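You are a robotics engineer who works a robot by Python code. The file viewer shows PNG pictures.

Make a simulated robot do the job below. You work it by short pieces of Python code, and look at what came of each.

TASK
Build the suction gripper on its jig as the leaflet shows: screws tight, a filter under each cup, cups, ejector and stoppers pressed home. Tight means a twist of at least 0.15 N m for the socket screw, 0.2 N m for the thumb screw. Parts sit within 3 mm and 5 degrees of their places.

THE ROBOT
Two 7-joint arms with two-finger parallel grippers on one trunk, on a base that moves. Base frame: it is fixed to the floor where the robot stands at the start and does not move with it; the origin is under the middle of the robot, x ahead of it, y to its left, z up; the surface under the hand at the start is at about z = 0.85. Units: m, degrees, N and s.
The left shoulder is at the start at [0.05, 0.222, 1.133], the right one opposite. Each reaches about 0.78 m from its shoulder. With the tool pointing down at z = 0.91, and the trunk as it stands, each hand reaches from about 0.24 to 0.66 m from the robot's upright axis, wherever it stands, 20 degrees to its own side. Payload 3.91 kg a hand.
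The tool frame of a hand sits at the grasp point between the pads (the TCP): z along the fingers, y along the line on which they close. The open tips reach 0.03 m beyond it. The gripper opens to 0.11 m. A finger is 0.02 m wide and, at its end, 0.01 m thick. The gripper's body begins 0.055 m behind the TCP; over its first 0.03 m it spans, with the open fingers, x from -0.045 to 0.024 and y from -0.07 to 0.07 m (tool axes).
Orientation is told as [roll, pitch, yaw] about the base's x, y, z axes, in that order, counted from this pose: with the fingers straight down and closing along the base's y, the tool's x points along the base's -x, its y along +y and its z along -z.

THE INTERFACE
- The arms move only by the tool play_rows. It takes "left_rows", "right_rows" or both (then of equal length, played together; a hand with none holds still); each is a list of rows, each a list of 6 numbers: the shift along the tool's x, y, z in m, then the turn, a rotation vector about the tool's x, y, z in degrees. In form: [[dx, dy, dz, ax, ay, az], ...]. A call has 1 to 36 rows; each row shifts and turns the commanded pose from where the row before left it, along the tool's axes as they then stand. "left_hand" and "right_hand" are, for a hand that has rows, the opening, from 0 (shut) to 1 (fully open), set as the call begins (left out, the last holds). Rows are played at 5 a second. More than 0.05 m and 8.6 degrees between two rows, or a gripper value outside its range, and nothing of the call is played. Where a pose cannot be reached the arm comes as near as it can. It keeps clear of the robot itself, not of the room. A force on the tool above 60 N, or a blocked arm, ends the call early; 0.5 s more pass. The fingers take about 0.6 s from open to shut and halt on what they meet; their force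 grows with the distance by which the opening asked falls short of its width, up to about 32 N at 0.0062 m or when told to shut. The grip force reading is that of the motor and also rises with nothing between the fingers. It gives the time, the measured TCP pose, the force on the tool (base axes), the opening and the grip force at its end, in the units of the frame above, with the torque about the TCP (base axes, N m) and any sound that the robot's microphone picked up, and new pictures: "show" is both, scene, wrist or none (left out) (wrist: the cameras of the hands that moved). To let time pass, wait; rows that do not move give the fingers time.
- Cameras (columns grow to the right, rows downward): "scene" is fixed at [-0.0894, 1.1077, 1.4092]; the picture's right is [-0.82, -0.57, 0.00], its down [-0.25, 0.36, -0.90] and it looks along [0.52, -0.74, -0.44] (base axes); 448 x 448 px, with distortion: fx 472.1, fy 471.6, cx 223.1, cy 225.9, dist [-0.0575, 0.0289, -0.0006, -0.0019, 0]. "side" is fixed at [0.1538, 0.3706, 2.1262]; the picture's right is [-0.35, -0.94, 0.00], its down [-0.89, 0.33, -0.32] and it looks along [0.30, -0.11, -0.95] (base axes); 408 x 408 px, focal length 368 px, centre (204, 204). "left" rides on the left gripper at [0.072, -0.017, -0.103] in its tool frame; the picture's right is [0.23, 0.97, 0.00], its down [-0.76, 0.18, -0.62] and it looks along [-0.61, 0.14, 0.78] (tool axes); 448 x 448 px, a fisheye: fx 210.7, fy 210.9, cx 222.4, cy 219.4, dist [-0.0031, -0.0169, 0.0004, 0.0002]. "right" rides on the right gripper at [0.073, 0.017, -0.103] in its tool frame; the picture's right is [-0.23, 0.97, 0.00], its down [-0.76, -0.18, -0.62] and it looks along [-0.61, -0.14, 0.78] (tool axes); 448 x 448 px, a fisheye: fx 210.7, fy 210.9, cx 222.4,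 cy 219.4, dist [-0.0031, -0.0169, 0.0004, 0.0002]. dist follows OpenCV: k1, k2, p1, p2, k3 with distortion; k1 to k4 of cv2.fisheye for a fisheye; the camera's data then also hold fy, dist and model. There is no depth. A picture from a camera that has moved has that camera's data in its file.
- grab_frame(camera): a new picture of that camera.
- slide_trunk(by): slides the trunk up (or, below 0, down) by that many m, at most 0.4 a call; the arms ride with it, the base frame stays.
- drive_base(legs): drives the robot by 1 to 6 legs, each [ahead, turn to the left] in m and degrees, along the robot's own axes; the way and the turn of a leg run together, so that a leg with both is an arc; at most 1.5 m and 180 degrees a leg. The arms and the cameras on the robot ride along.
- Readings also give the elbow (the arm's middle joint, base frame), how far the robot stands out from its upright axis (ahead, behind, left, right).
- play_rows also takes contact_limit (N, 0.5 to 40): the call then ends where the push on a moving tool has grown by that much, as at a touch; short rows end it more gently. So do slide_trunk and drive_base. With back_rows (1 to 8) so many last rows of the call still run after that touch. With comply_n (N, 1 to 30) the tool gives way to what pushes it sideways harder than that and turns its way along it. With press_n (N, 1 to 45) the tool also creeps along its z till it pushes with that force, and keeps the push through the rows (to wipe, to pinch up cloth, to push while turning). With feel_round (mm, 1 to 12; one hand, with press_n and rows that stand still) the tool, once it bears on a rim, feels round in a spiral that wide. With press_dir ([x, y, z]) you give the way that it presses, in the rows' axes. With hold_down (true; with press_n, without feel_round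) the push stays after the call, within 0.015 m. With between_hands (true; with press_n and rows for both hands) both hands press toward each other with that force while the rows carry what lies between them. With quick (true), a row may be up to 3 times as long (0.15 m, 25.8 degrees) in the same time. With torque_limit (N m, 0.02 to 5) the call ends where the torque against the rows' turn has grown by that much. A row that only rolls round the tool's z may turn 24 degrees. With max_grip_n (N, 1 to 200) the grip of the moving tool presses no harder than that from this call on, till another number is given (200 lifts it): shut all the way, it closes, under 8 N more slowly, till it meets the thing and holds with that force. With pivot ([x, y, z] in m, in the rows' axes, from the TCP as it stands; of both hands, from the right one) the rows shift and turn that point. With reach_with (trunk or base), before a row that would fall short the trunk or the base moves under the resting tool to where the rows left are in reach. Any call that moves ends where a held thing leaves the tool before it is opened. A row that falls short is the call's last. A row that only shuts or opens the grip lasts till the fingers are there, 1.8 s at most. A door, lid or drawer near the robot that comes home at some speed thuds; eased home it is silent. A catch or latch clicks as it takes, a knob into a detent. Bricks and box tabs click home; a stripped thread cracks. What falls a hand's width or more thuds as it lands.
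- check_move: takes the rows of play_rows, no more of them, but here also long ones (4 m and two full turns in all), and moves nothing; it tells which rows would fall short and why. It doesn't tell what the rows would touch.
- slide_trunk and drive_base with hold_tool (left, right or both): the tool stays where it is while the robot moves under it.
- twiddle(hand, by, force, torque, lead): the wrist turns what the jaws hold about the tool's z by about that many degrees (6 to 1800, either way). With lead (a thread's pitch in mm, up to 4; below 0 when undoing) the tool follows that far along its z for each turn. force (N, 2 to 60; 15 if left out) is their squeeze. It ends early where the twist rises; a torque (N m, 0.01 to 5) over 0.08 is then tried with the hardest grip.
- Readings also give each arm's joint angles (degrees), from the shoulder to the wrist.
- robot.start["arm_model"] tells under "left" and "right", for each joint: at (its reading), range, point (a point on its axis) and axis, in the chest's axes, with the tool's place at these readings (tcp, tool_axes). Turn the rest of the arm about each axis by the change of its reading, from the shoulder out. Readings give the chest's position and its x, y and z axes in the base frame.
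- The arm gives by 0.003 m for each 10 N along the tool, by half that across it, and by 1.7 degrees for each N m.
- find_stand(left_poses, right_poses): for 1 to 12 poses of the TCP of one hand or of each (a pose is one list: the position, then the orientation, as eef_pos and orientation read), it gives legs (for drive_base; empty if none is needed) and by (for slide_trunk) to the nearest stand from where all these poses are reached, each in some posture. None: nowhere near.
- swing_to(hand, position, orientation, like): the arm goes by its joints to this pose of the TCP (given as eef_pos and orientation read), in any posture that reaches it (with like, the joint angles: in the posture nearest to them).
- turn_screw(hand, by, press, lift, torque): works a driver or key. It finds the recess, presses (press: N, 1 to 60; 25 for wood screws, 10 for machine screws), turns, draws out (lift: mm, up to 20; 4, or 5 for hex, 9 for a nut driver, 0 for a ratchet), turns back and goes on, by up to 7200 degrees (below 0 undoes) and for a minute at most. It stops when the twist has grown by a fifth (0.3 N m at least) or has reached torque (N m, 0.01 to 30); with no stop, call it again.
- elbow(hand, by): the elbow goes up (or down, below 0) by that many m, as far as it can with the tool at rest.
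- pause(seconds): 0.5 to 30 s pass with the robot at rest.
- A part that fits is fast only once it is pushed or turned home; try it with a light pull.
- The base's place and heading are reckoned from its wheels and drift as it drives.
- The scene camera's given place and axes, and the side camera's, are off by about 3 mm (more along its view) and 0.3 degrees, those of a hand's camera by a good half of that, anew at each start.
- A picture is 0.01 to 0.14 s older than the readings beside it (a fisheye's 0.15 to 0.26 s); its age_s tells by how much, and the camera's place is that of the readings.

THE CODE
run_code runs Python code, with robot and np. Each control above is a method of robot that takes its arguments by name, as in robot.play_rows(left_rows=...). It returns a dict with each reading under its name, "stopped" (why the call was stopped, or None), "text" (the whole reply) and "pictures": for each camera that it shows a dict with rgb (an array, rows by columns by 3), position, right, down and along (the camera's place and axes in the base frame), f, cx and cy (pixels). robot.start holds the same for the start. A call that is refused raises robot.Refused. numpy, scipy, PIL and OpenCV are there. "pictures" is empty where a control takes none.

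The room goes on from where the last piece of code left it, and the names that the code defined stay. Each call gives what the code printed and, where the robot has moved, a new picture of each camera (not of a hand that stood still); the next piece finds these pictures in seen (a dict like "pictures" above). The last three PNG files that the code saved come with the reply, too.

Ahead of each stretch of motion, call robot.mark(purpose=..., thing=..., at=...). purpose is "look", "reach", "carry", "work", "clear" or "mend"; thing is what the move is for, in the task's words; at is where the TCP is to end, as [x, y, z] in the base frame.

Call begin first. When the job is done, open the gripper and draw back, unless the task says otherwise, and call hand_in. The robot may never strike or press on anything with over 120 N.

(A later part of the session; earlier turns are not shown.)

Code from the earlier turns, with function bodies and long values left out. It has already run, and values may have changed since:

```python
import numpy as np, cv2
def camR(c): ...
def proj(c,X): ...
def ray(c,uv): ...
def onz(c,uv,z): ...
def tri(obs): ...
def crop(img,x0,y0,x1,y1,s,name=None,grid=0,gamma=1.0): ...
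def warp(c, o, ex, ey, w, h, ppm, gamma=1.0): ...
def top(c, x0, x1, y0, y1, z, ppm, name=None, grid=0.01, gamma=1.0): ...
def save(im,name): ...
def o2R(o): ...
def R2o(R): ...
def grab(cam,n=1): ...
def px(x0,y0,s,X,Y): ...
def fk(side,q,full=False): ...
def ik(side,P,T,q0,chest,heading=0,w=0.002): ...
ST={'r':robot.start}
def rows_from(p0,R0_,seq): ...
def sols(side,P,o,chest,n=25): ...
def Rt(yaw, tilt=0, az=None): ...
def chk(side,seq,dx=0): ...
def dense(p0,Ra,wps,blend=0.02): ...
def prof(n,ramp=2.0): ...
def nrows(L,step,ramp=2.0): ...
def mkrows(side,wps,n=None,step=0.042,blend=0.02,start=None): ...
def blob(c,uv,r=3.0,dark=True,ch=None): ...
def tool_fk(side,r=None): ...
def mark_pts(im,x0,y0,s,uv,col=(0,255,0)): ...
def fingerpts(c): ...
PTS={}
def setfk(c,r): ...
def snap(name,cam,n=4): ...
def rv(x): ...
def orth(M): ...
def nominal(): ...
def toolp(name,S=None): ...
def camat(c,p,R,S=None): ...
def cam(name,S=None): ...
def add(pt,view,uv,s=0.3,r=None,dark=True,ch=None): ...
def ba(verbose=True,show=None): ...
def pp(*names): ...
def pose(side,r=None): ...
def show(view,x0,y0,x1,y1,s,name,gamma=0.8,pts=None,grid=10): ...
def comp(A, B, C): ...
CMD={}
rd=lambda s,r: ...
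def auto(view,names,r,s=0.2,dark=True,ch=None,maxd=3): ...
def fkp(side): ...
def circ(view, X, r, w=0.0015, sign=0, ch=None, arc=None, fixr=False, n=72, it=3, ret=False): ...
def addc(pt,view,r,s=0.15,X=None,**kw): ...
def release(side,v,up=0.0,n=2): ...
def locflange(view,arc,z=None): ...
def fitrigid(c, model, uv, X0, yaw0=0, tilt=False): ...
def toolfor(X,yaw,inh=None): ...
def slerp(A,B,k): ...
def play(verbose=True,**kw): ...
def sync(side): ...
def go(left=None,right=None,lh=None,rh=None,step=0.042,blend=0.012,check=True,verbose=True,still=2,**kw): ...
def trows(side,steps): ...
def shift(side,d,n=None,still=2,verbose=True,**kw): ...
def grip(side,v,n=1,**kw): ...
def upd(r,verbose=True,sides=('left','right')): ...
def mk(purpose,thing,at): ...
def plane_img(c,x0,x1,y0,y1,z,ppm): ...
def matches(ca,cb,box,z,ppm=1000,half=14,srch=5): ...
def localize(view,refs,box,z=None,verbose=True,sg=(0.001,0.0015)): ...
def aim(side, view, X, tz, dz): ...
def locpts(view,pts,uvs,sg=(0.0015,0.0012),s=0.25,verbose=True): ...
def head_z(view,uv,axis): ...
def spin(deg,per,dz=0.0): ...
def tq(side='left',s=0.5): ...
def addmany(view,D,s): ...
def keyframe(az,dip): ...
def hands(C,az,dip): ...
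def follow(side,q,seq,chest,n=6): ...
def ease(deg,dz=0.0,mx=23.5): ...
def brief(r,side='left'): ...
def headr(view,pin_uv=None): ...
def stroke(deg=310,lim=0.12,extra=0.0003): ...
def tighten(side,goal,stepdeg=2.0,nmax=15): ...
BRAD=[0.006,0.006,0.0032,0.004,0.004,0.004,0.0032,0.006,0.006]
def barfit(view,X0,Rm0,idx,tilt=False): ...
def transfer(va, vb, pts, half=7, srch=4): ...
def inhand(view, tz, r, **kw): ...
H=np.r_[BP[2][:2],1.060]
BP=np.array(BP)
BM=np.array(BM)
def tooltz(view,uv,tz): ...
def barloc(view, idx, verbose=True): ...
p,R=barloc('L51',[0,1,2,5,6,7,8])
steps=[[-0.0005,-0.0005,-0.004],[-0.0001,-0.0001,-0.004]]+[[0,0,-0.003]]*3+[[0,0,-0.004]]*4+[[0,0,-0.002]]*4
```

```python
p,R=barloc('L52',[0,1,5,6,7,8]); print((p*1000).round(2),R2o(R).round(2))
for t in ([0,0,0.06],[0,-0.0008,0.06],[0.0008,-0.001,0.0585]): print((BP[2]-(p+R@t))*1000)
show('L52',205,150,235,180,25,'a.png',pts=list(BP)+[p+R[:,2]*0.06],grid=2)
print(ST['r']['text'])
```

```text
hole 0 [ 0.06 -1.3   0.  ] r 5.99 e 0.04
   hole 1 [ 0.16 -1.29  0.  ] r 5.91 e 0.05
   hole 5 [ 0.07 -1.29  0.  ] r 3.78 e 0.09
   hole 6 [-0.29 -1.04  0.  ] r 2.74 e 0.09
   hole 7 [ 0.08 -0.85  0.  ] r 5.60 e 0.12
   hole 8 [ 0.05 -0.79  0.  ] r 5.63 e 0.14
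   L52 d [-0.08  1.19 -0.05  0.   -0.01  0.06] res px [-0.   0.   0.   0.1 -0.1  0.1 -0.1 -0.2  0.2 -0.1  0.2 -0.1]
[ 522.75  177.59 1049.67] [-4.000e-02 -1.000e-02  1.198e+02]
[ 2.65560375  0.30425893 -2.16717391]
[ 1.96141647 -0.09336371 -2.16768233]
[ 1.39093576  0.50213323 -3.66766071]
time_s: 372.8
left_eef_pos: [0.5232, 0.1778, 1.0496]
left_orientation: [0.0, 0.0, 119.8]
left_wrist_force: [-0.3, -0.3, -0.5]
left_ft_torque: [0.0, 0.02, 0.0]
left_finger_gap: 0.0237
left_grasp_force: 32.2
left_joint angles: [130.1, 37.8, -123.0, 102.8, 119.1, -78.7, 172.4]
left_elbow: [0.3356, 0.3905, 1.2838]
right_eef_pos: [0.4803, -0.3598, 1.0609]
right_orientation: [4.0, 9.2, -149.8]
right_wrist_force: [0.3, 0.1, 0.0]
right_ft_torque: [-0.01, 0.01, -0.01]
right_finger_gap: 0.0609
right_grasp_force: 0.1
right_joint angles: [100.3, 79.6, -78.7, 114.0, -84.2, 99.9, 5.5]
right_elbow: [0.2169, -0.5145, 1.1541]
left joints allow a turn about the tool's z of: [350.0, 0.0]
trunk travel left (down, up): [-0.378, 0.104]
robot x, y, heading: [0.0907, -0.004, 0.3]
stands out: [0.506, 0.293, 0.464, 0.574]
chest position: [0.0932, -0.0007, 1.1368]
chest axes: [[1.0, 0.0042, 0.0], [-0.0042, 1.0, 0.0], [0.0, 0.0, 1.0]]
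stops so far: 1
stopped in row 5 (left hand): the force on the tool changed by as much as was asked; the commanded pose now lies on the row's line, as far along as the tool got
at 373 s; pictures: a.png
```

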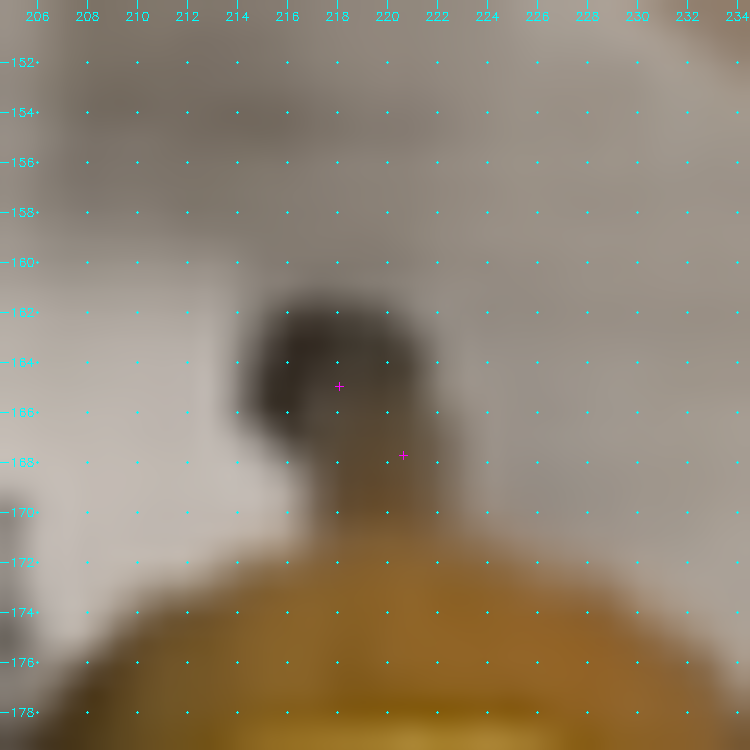

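```python
steps=[[0.0011,-0.0002,0.0003],[0.0010,-0.0001,0],[0,0,-0.001],[0,0,-0.002],[0,0,-0.002]]+[[0,0,-0.003]]*2+[[0,0,-0.004]]*3+[[0,0,-0.002]]*3
r=play(left_rows=trows('left',steps),contact_limit=4)
snap('L53','left'); show('L53',160,130,300,250,7,'a.png',pts=list(BP))
```

```text
t 375.8 stopped: stopped in row 13 (left hand): the force on the tool changed by as much as was asked; the commanded pose now lies on the row's line, as far along as the tool got chest z 1.1368
  left [0.5257, 0.1772, 1.0274] F [0.1, 1.4, 1.1] T [-0.03, 0.02, 0.0] gap 0.0237 31.9 q [129, 37, -126, 103, 118, -75, 172]
  fk-cmd [0. 0. 0.] [-0.04 -0.02 -0.06]
  fk [ 526.   177.2 1027.5] [-2.0000e-02  4.0000e-02  1.1983e+02] tip [526.  177.1 997.5]
at 376 s; pictures: scene, left, side, a.png
```

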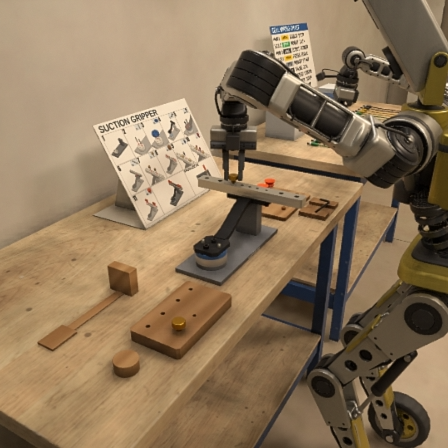

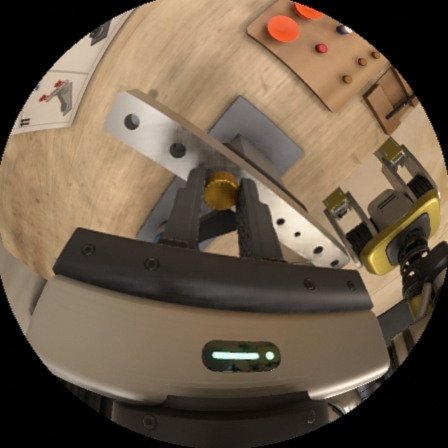

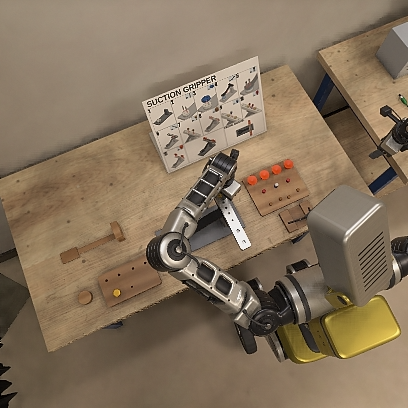

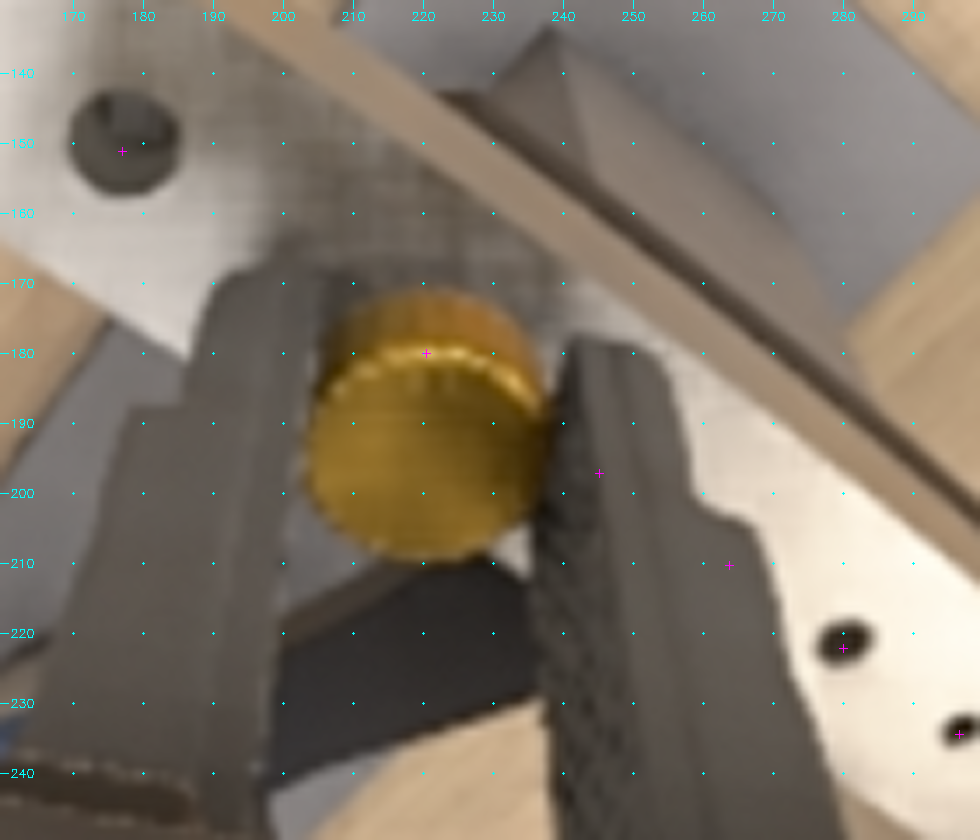

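```python
mk('work','first thumb screw',[BP[2][0],BP[2][1],1.0265])
r=play(left_rows=ease(315),press_n=4,torque_limit=0.15)
snap('L54','left'); show('L54',160,130,300,250,7,'a.png',pts=list(BP))
```

```text
t 379.7 stopped: None chest z 1.1369
  left [0.5253, 0.1775, 1.0263] F [2.6, 1.5, 4.8] T [-0.03, 0.07, 0.03] gap 0.0237 31.6 q [99, 44, -87, 104, 99, -98, -135]
  fk-cmd [0. 0. 0.] [-0.01 -0.24  0.13]
  fk [ 525.5  177.3 1026.1] [-6.0000e-02  2.6000e-01  1.6501e+02] tip [525.6 177.3 996.1]
at 380 s; pictures: scene, left, side, a.png
```

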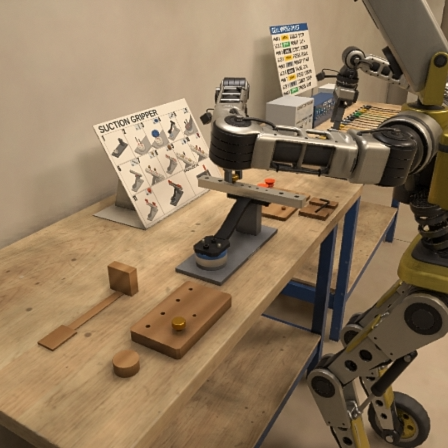

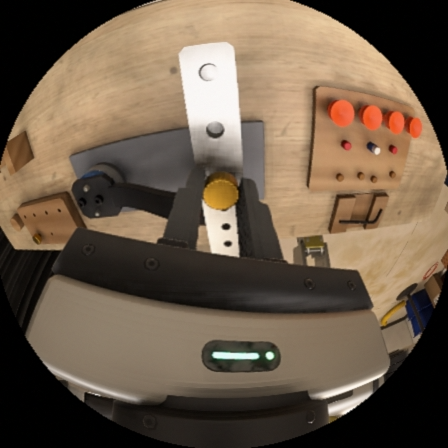

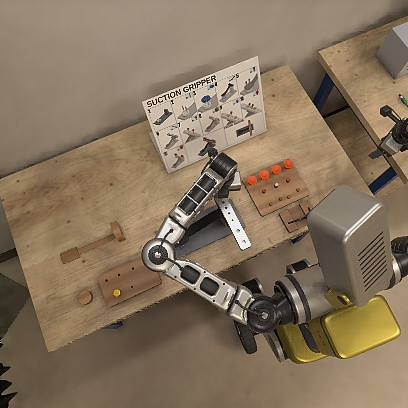

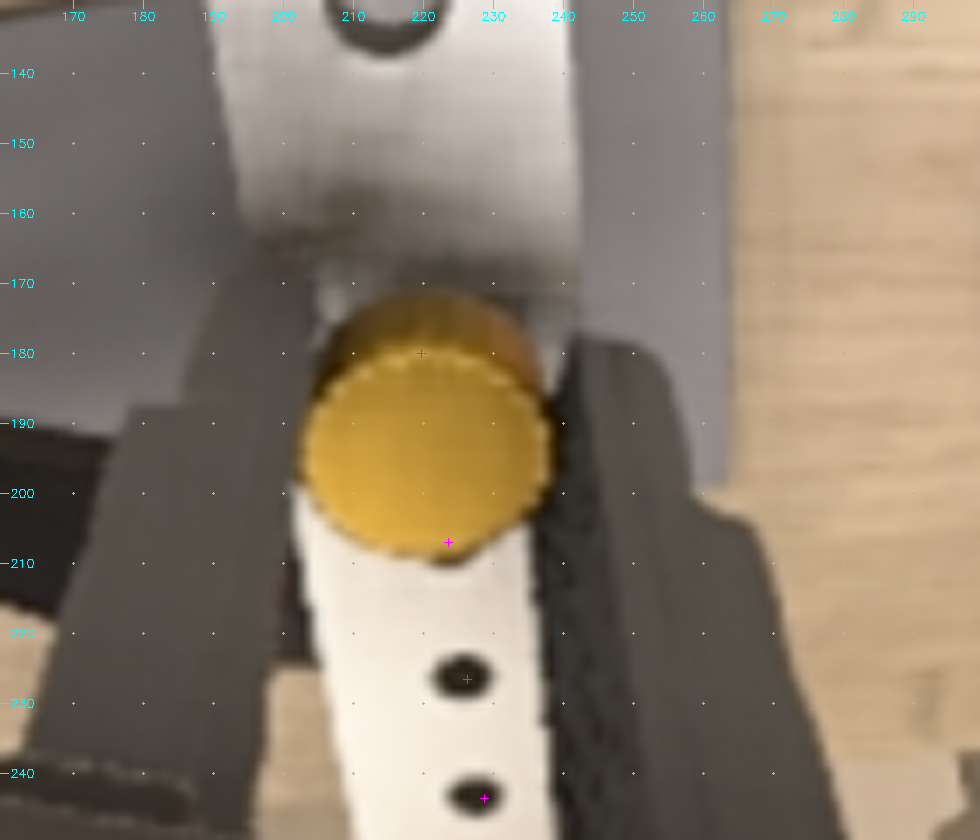

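```python
def unwind(P,deg,op=0.31):
    p,R=pose('left'); d=np.asarray(P)-p; d[:2]*=0.7
    n=len(ease(deg)); u=np.diff(np.r_[0,prof(n,1.5)[0]]); rows=[[0.]*6]; Rc=CMD['left'][1].copy()
    for a in u:
        rows.append([float(x) for x in np.r_[Rc.T@(d*a),0,0,-deg*a]]); Rc=Rc@rv([0,0,np.radians(-deg*a)])
    return play(False,left_rows=rows,left_hand=op)
def stroke(deg,dz,tl):
    return play(False,left_rows=[[0.]*6]+ease(deg,dz),left_hand=0.0,torque_limit=tl)
PX=np.array([0.5255,0.1772])
r=unwind(np.r_[PX,1.0255],308); brief(r)
r=stroke(330,0.001,0.12); brief(r)
snap('L55','left'); show('L55',160,130,300,250,7,'a.png',pts=list(BP))
print([l for l in r['text'].split('\n') if 'allow' in l or 'sound' in l])
```

```text
t 384.0 None [ 524.5  179.1 1025.4] [  0.   -0.2 113.1] F [-0.1, -0.4, 0.0] Tz -0.01 gap 0.0337 q7 171.5
  t 388.2 None [ 525.7  176.7 1024.7] [ -0.2   0.2 143. ] F [4.2, 2.0, 4.4] Tz 0.05 gap 0.0231 q7 -156.6
["left joints allow a turn about the tool's z of: [10.0, -330.0]"]
at 388 s; pictures: scene, left, side, a.png
```

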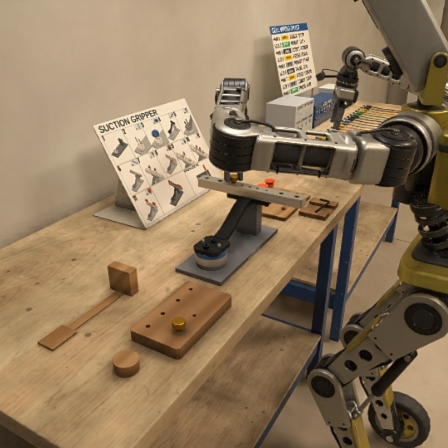

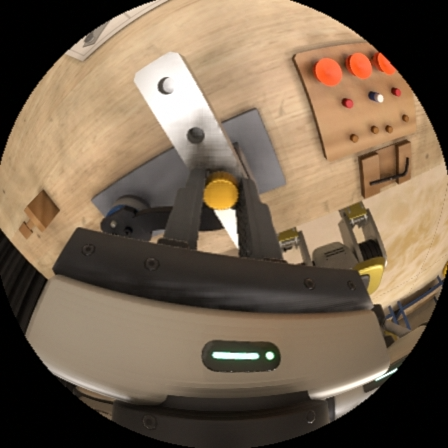

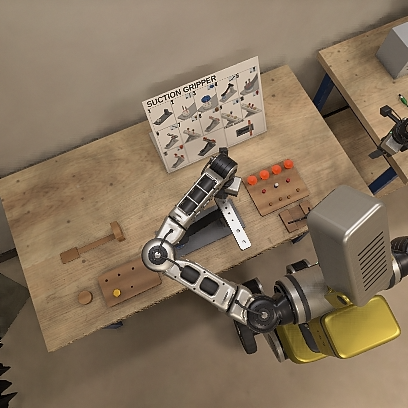

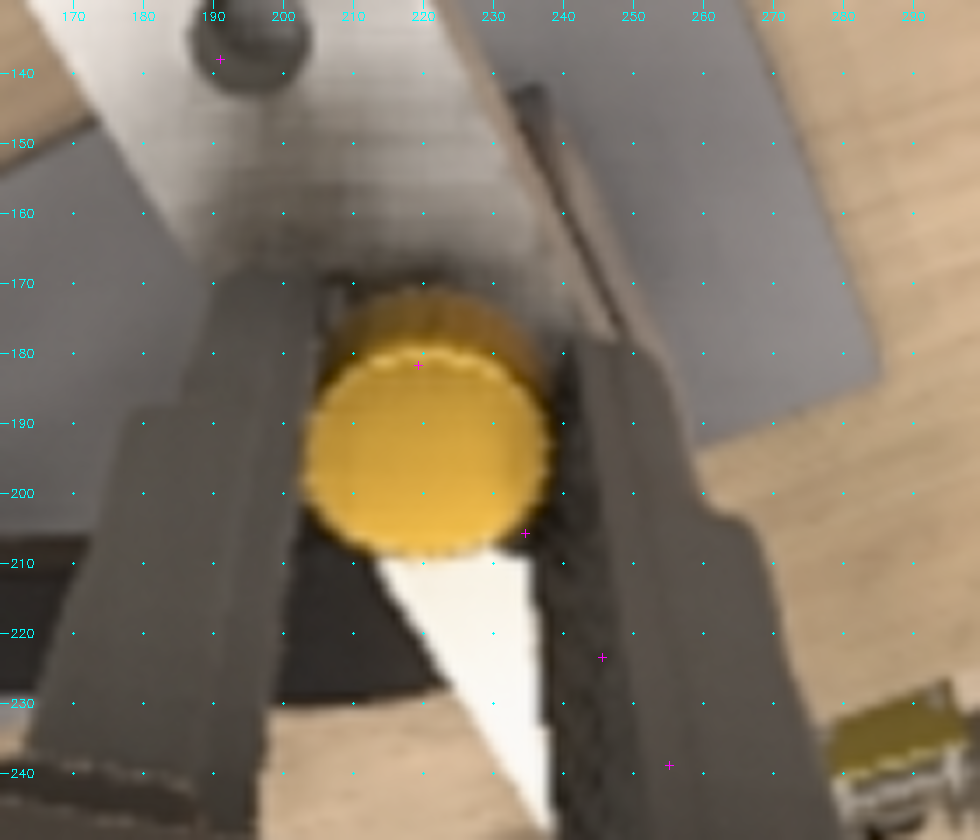

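```python
def screw_on(PX,z0,n,dz=0.0008,zmin=1.0212,deg=325,tl=0.12):
    z=z0
    for i in range(n):
        r=unwind(np.r_[PX,max(z,zmin)],deg); brief(r)
        r=stroke(deg,dz,tl); brief(r); z-=dz
        if r['stopped']: break
    return r
r=screw_on(PX,1.0247,3)
snap('L56','left'); show('L56',160,130,300,250,7,'a.png',pts=list(BP))
```

```text
t 392.8 None [ 524.5  175.4 1023.2] [ 1.000e-01 -1.000e-01  1.081e+02] F [0.3, 0.1, -0.3] Tz -0.01 gap 0.0343 q7 166.7
  t 396.8 None [ 525.9  177.9 1020.4] [-0.000e+00  1.000e-01  1.427e+02] F [2.7, 2.0, 0.1] Tz 0.03 gap 0.0235 q7 -156.9
  t 400.8 None [ 525.9  176.8 1025.8] [0.000e+00 1.000e-01 1.082e+02] F [-0.1, 0.2, -0.1] Tz 0.0 gap 0.0349 q7 166.5
  t 404.8 None [ 525.3  177.  1023.1] [  0.   -0.  142.7] F [1.2, -0.5, 2.5] Tz 0.0 gap 0.0239 q7 -156.8
  t 408.8 None [ 524.4  175.3 1022.8] [ 1.000e-01 -1.000e-01  1.081e+02] F [0.2, 0.3, -0.1] Tz 0.06 gap 0.0337 q7 166.8
  t 411.5 stopped in row 11 (left hand): the torque grew by the amount asked; the commanded pose is now the measured one [ 525.1  177.6 1022.2] [  0.   -0.1 -51.7] F [1.3, -1.3, 1.1] Tz -0.04 gap 0.0233 q7 8.2
at 412 s; pictures: scene, left, side, a.png
```

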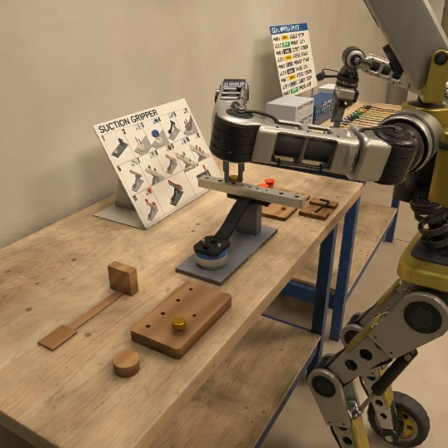

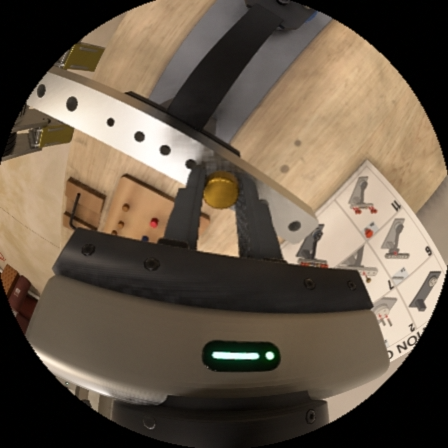

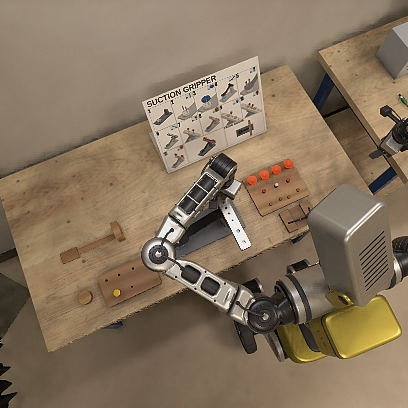

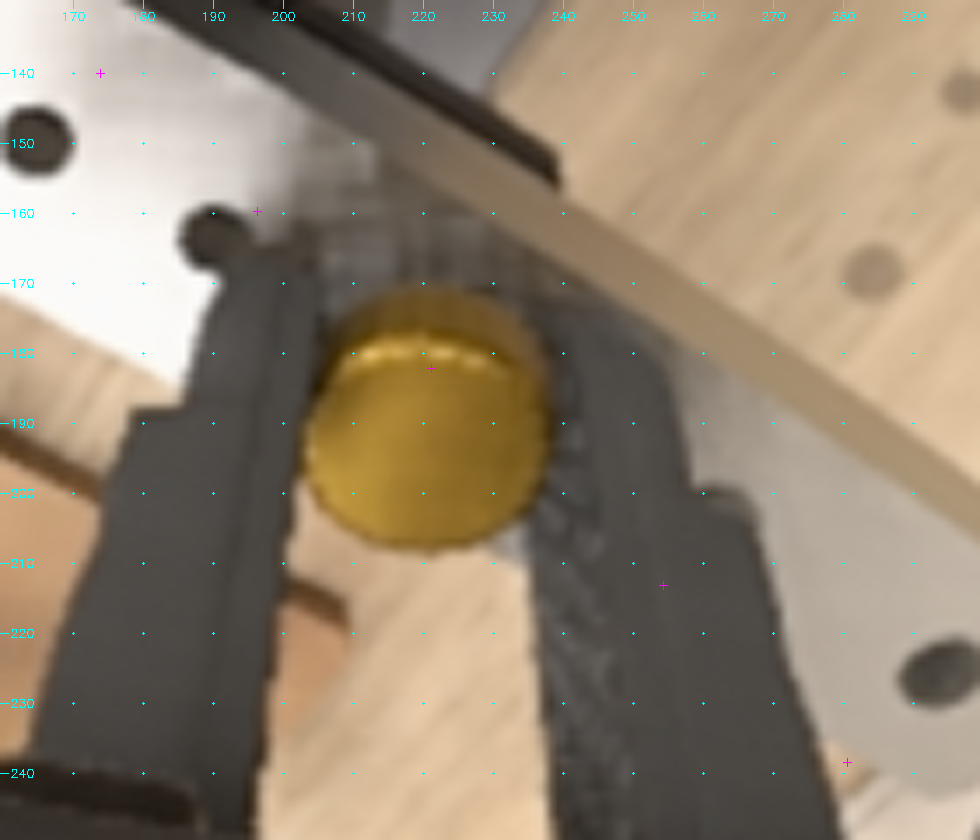

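```python
r=play(left_rows=spin(24,2.0),torque_limit=0.26)
print([l for l in r['text'].split('\n') if 'sound' in l or 'heard' in l])
snap('L57','left'); show('L57',160,130,300,250,7,'a.png',pts=list(BP))
```

```text
t 416.0 stopped: stopped in row 9 (left hand): the torque grew by the amount asked; the commanded pose is now the measured one chest z 1.1401
  left [0.5247, 0.1775, 1.0235] F [0.3, -0.7, 0.3] T [-0.04, -0.09, -0.12] gap 0.0233 32.4 q [101, 44, -90, 104, 99, -95, -8]
  fk-cmd [0. 0. 0.] [0. 0. 0.]
  fk [ 524.9  178.  1022.3] [  0.15  -0.35 -67.53] tip [525.  177.9 992.3]
[]
at 416 s; pictures: scene, left, side, a.png
```

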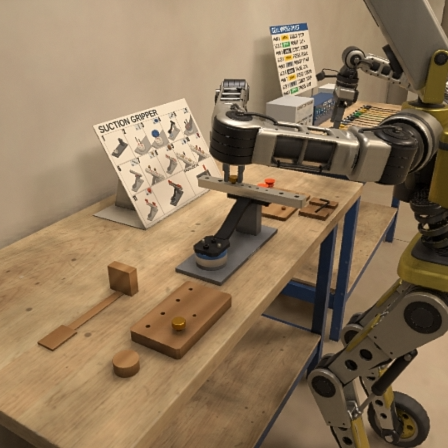

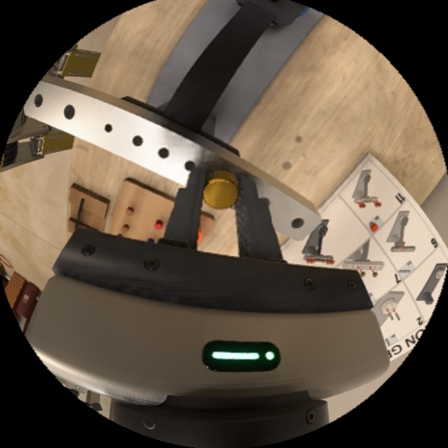

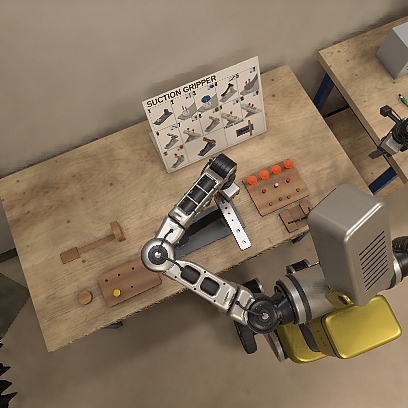

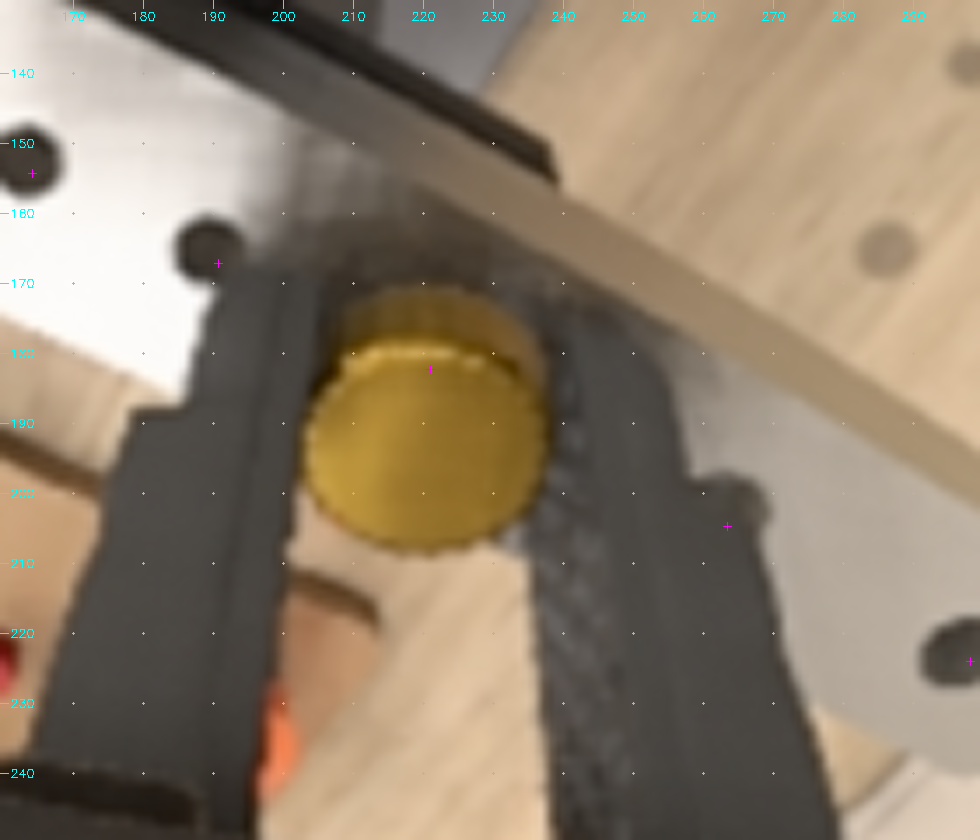

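```python
r=tighten('left',0.28,3.0,7)
```

```text
0 Tz 0.31 yaw -69.5 gap 0.0233 F [-0.9, -0.3, -0.2] []
at 416 s; pictures: scene, side
```

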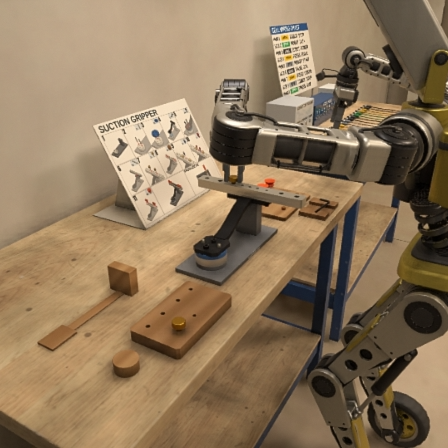

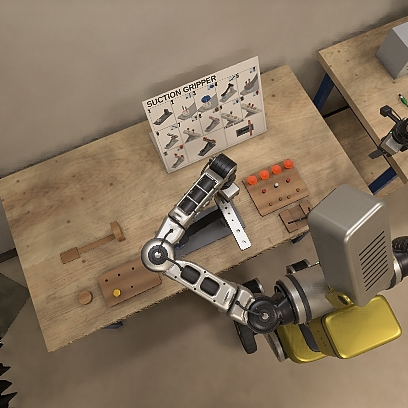

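```python
r=tighten('left',0.28,2.0,3)
snap('L58','left'); snap('scene8','scene')
u=proj(cam('scene8'),BP[2])[0].astype(int)
show('scene8',u[0]-35,u[1]-30,u[0]+35,u[1]+30,12,'b.png',pts=[BP[2]+[0,0,t] for t in (0,0.01,0.02)])
p,R=barloc('L58',[0,4,5,6,7,8]); print((p*1000).round(2))
print(inhand('L58',0.021,0.012,w=0.002,ch=[0.5,0.3,-1.5],arc=[(-60,60)],fixr=True))
```

```text
0 Tz 0.32 yaw -71.7 gap 0.0234 F [-0.3, -0.4, 0.6] []
   hole 0 [-1.25 -0.55  0.  ] r 5.85 e 0.07
   hole 4 [-0.8   0.99  0.  ] r 3.80 e 0.04
   hole 5 [-0.63  1.2   0.  ] r 3.86 e 0.04
   hole 6 [-0.66  1.56  0.  ] r 3.03 e 0.04
   hole 7 [-0.36  2.07  0.  ] r 5.87 e 0.05
   hole 8 [0.06 2.59 0.  ] r 5.81 e 0.08
   L58 d [ 0.83 -0.16  0.74 -0.    0.04  0.6 ] res px [ 0.1 -0.2  0.  -0.  -0.  -0.1  0.1  0.1 -0.   0.1 -0.1  0.1]
[ 526.04  177.74 1023.21]
(array([-0.00177281,  0.00084853,  0.02101301]), 0.012, 0.16170814195295954)
at 417 s; pictures: scene, side, b.png
```

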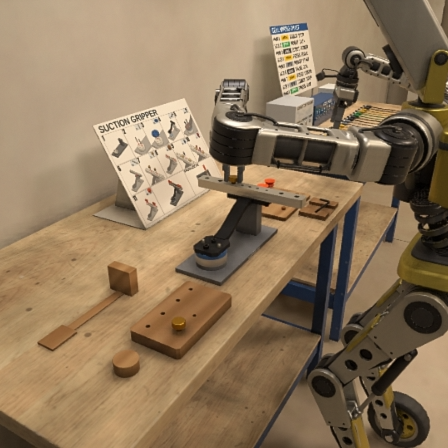

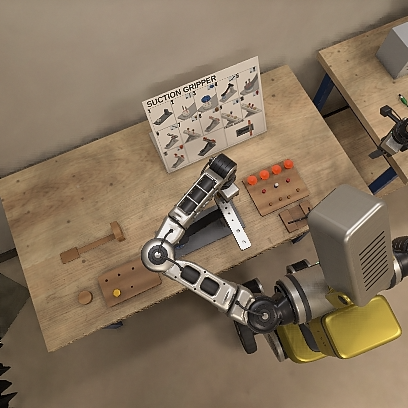

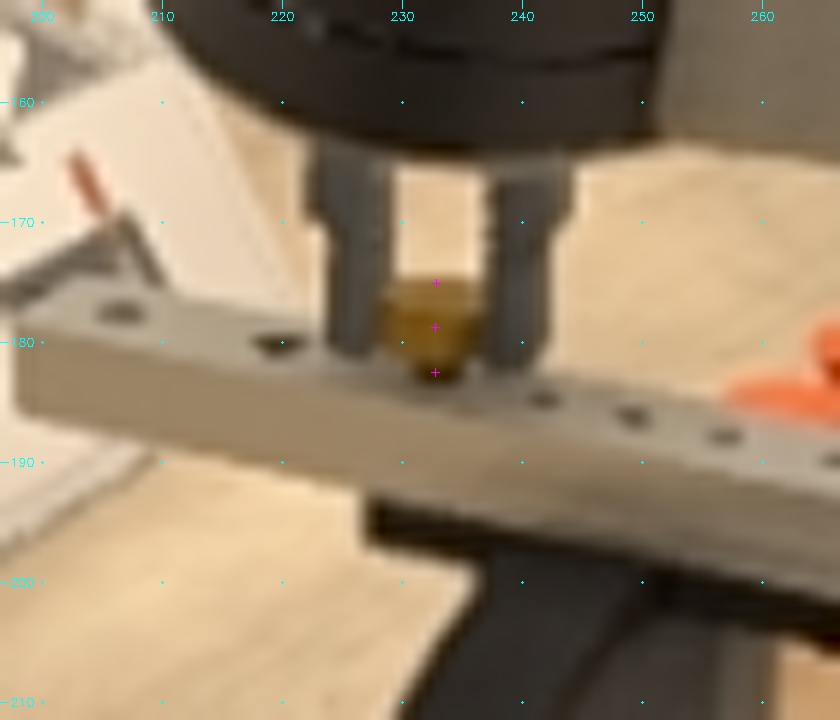

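```python
p,R=pose('left')
mk('clear','first thumb screw',p+[0,0,0.035])
r=play(False,left_rows=[[0.]*6],left_hand=0.4)
sync('left')
T2=PTS['th2']
mk('reach','second thumb screw',[T2[0],T2[1],0.912])
r=go(left=[(p+[0,0,0.04],R),(np.array([0.40,0.50,1.04]),Rt(-5)),(np.array([T2[0]-0.001,T2[1]-0.001,0.985]),Rt(5)),(np.array([T2[0]-0.001,T2[1]-0.001,0.937]),Rt(5))],blend=0.025)
snap('L59','left'); show('L59',150,130,290,250,7,'a.png',pts=['th1','th2','pin1base',np.r_[PTS['th1'][:2],0.8734]])
```

```text
t 421.4 stopped: None chest z 1.1315
  left [0.3574, 0.5994, 0.9369] F [0.6, 0.5, -0.2] T [0.0, -0.02, 0.0] gap 0.0444 0.0 q [100, 106, -98, 92, 87, -92, -8]
  fk-cmd [ 0.2  1.6 -0.8] [-0.02  0.16 -0.11]
  fk [357.9 599.7 936.2] [-0.01  0.16  4.89] tip [357.8 599.7 906.2]
at 421 s; pictures: scene, left, side, a.png
```

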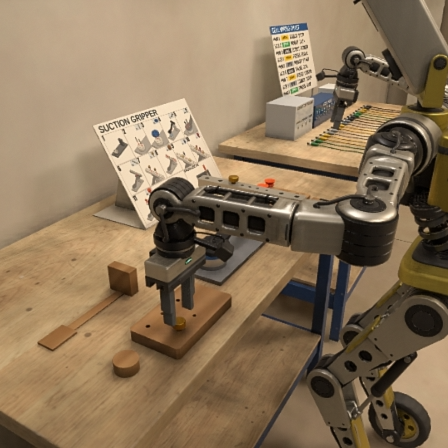

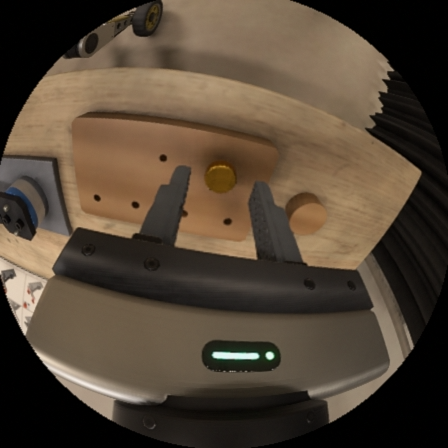

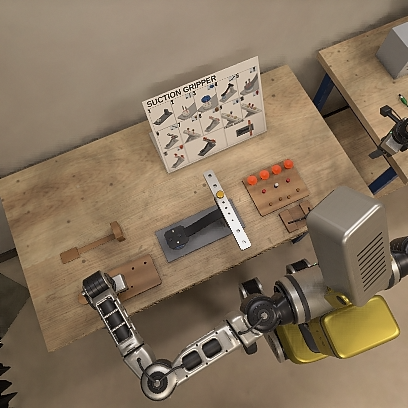

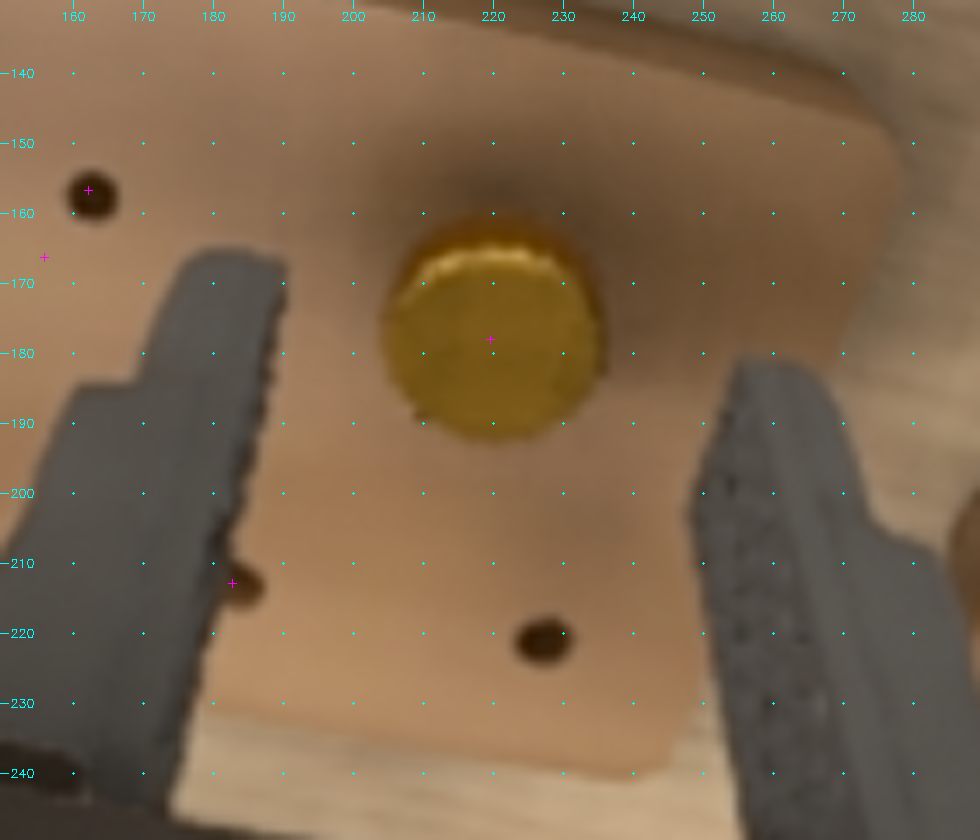

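```python
p,R=locpts('L59',['th2',np.r_[PTS['th1'][:2],0.8734]],[(220.2,178.6),(162.7,157.6)])
d=aim('left','L59',PTS['th2'],0.024,0.9115-p[2]); print(d*1000)
r=shift('left',d*[0.8,0.8,1],n=5,still=1,contact_limit=5)
r=grip('left',0.0,1)
snap('L60','left'); show('L60',160,130,300,250,7,'a.png',pts=['th2'])
print(inhand('L60',0.0192,0.012,w=0.002,ch=[0.5,0.3,-1.5],arc=[(-60,60)],fixr=True))
```

```text
L59 d [-0.56 -0.72  0.11  0.    0.01 -0.01] res px [-0.   0.2  0.  -0.3]
[  1.42300737   0.16359783 -24.78296041]
t 423.2 stopped: None chest z 1.1315
  left [0.3575, 0.5988, 0.912] F [-0.1, 0.4, -0.1] T [0.01, 0.02, -0.04] gap 0.0444 0.1 q [98, 105, -101, 92, 88, -87, -8]
  fk-cmd [-0.6  0.5  0.6] [ 0.    0.06 -0.1 ]
  fk [358.3 599.7 912.3] [0.01 0.11 4.86] tip [358.3 599.7 882.3]
t 423.8 stopped: None chest z 1.1315
  left [0.3575, 0.5988, 0.912] F [-0.6, 0.7, 1.0] T [0.0, -0.01, 0.0] gap 0.0237 32.2 q [98, 105, -101, 92, 88, -87, -8]
  fk-cmd [-0.3  0.2  0.2] [0.   0.04 0.03]
  fk [358.3 599.7 912.3] [0.01 0.11 4.96] tip [358.3 599.7 882.3]
(array([-0.00133127,  0.00012567,  0.0191975 ]), 0.012, 0.07858703018782542)
at 424 s; pictures: scene, left, side, a.png
```

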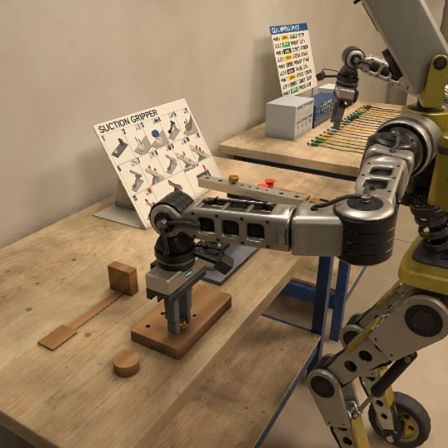

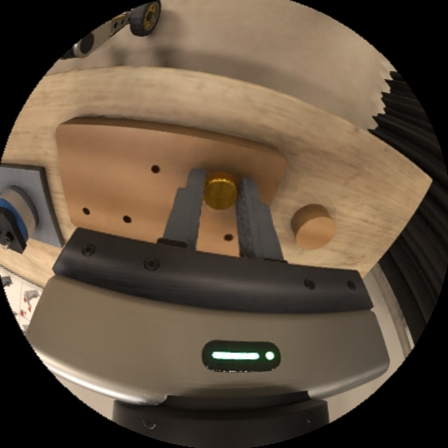

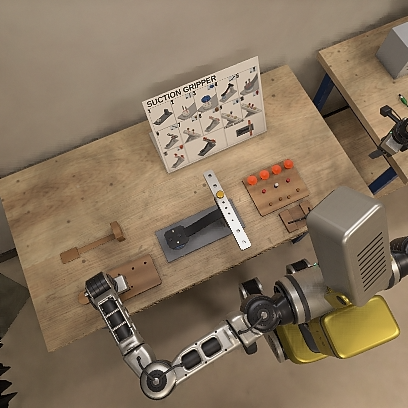

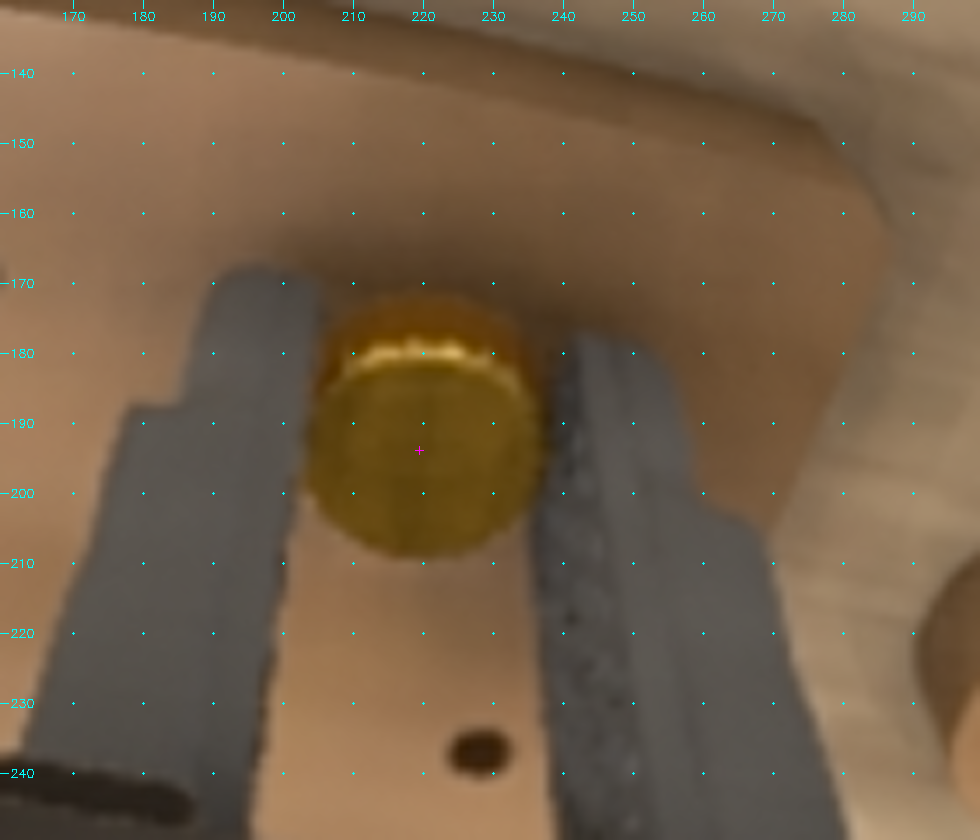

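```python
p,R=CMD['left']
H=np.r_[BP[6][:2]+[0,-0.0005],1.057]
mk('carry','second thumb screw',[H[0],H[1],1.027])
r=go(left=[(p+[0,0,0.065],R),(np.array([0.372,0.52,1.058]),Rt(22)),(np.array([0.427,0.22,1.070]),Rt(95)),(H,Rt(105))],blend=0.025)
print([l for l in r['text'].split('\n') if 'allow' in l or 'sound' in l])
snap('L61','left')
p,R=barloc('L61',[1,4,5,6,7,8]); print((p*1000).round(2),R2o(R).round(2))
show('L61',120,90,320,260,5,'a.png',pts=list(BP)+[p+R[:,2]*0.06])
show('L61',205,150,235,180,25,'b.png',pts=list(BP)+[p+R[:,2]*0.06],grid=2)
```

```text
t 428.2 stopped: None chest z 1.1314
  left [0.4347, 0.1682, 1.0568] F [-0.4, 0.5, -0.7] T [-0.04, 0.0, 0.0] gap 0.0237 31.8 q [133, 46, -115, 122, 118, -82, 172]
  fk-cmd [ 1.9 -0.8 -0.2] [-0.18 -0.31 -0.03]
  fk [ 436.   168.9 1056.8] [ -0.26   0.25 104.97] tip [ 436.2  168.8 1026.8]
["left joints allow a turn about the tool's z of: [350.0, 0.0]"]
   hole 1 [0.37 0.51 0.  ] r 5.95 e 0.05
   hole 4 [-0.02  0.33  0.  ] r 3.81 e 0.06
   hole 5 [0.01 0.45 0.  ] r 3.76 e 0.06
   hole 6 [-0.1   1.04  0.  ] r 3.55 e 0.16
   hole 7 [-0.09  0.4   0.  ] r 5.91 e 0.11
   hole 8 [0.09 0.36 0.  ] r 5.76 e 0.17
   L61 d [-0.05 -0.37 -0.25 -0.    0.01  0.  ] res px [ 0.1  0.  -0.2  0.1 -0.1 -0.   0.2 -0.6 -0.1  0.   0.1  0.1]
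[ 435.99  168.54 1056.6 ] [ -0.24   0.25 104.97]
at 428 s; pictures: scene, left, side, a.png, b.png
```

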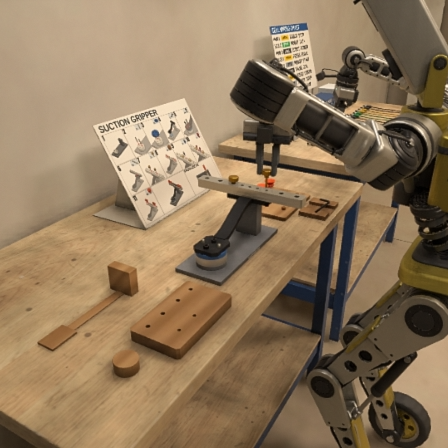

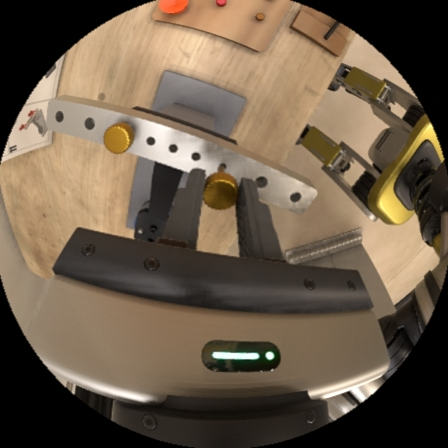

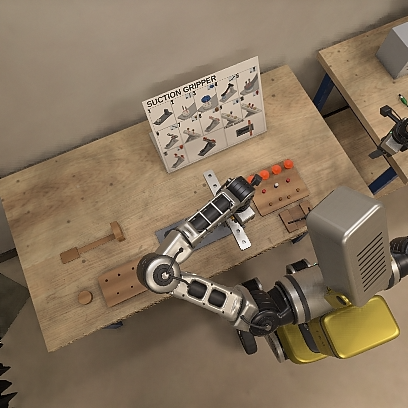

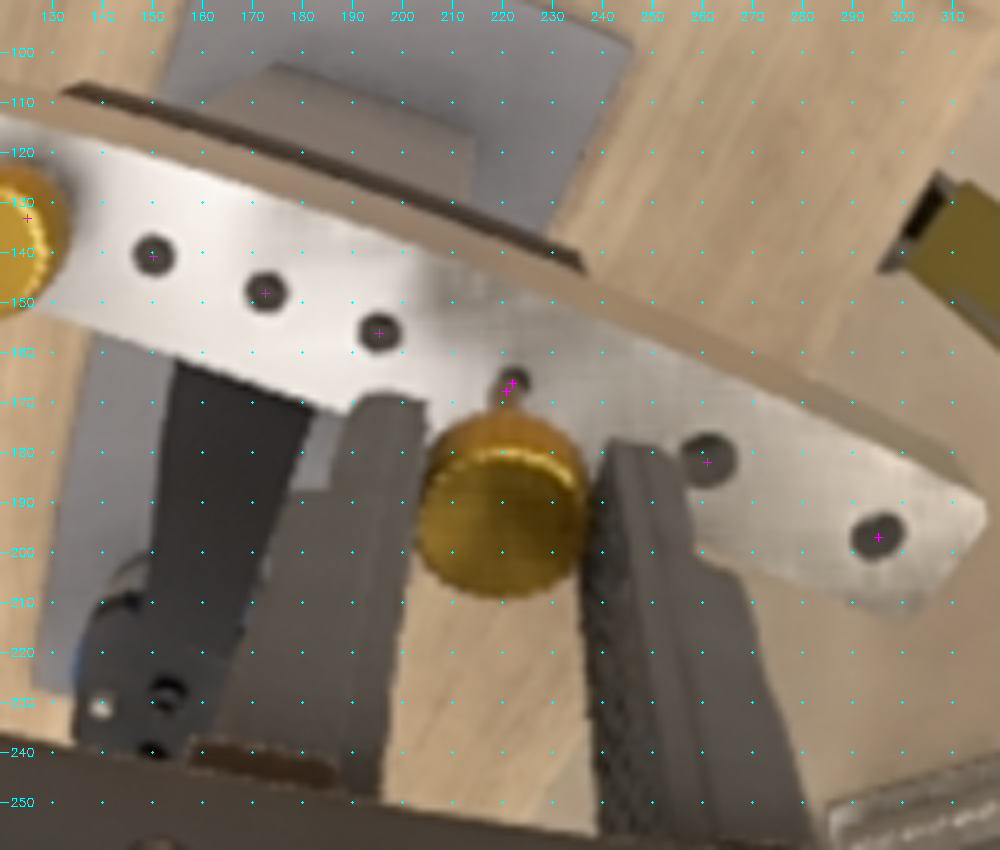

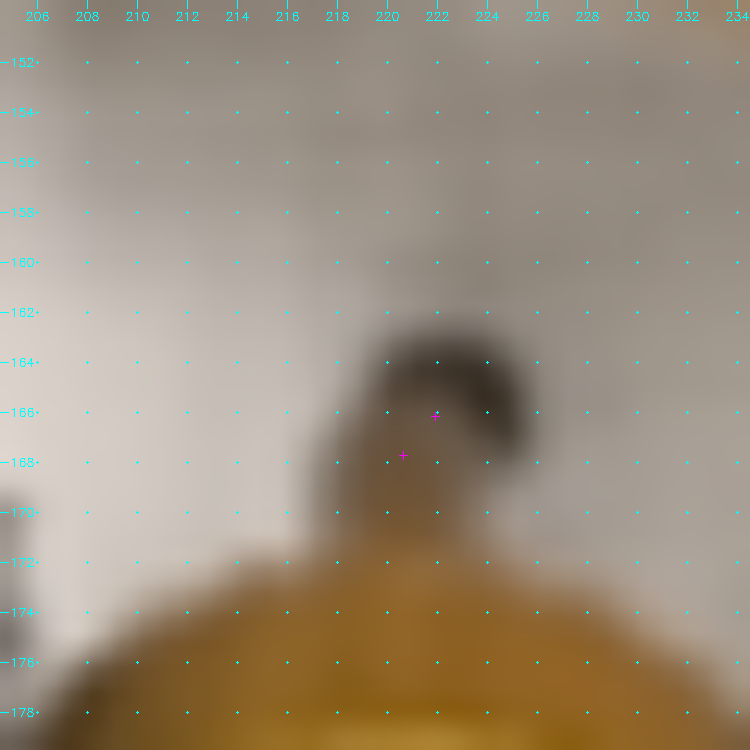

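```python
t=tooltz('L61',(220.1,167.7),0.0615); print(t*1000)
p,R=toolp('L61'); d=BP[6]-(p+R@t); print(d*1000)
e=d[:2]*0.9
steps=[[e[0]*0.6,e[1]*0.6,-0.002],[e[0]*0.4,e[1]*0.4,-0.002],[0,0,-0.002]]+[[0,0,-0.002]]*2+[[0,0,-0.004]]*4+[[0,0,-0.002]]*4
r=play(left_rows=trows('left',steps),contact_limit=4)
snap('L62','left'); show('L62',160,130,300,250,7,'a.png',pts=list(BP))
```

```text
[-0.77416986 -0.29167479 61.5       ]
[-2.23179875  0.98654988 -7.59947395]
t 431.3 stopped: stopped in row 13 (left hand): the force on the tool changed by as much as was asked; the commanded pose now lies on the row's line, as far along as the tool got chest z 1.1326
  left [0.4342, 0.1695, 1.0279] F [1.5, -2.1, -0.1] T [-0.03, -0.03, -0.01] gap 0.0237 31.9 q [134, 45, -122, 125, 116, -76, 172]
  fk-cmd [0. 0. 0.] [-0.13 -0.24 -0.  ]
  fk [ 433.1  168.1 1027.1] [ -0.27   0.26 104.99] tip [433.3 168.  997.1]
at 431 s; pictures: scene, left, side, a.png
```

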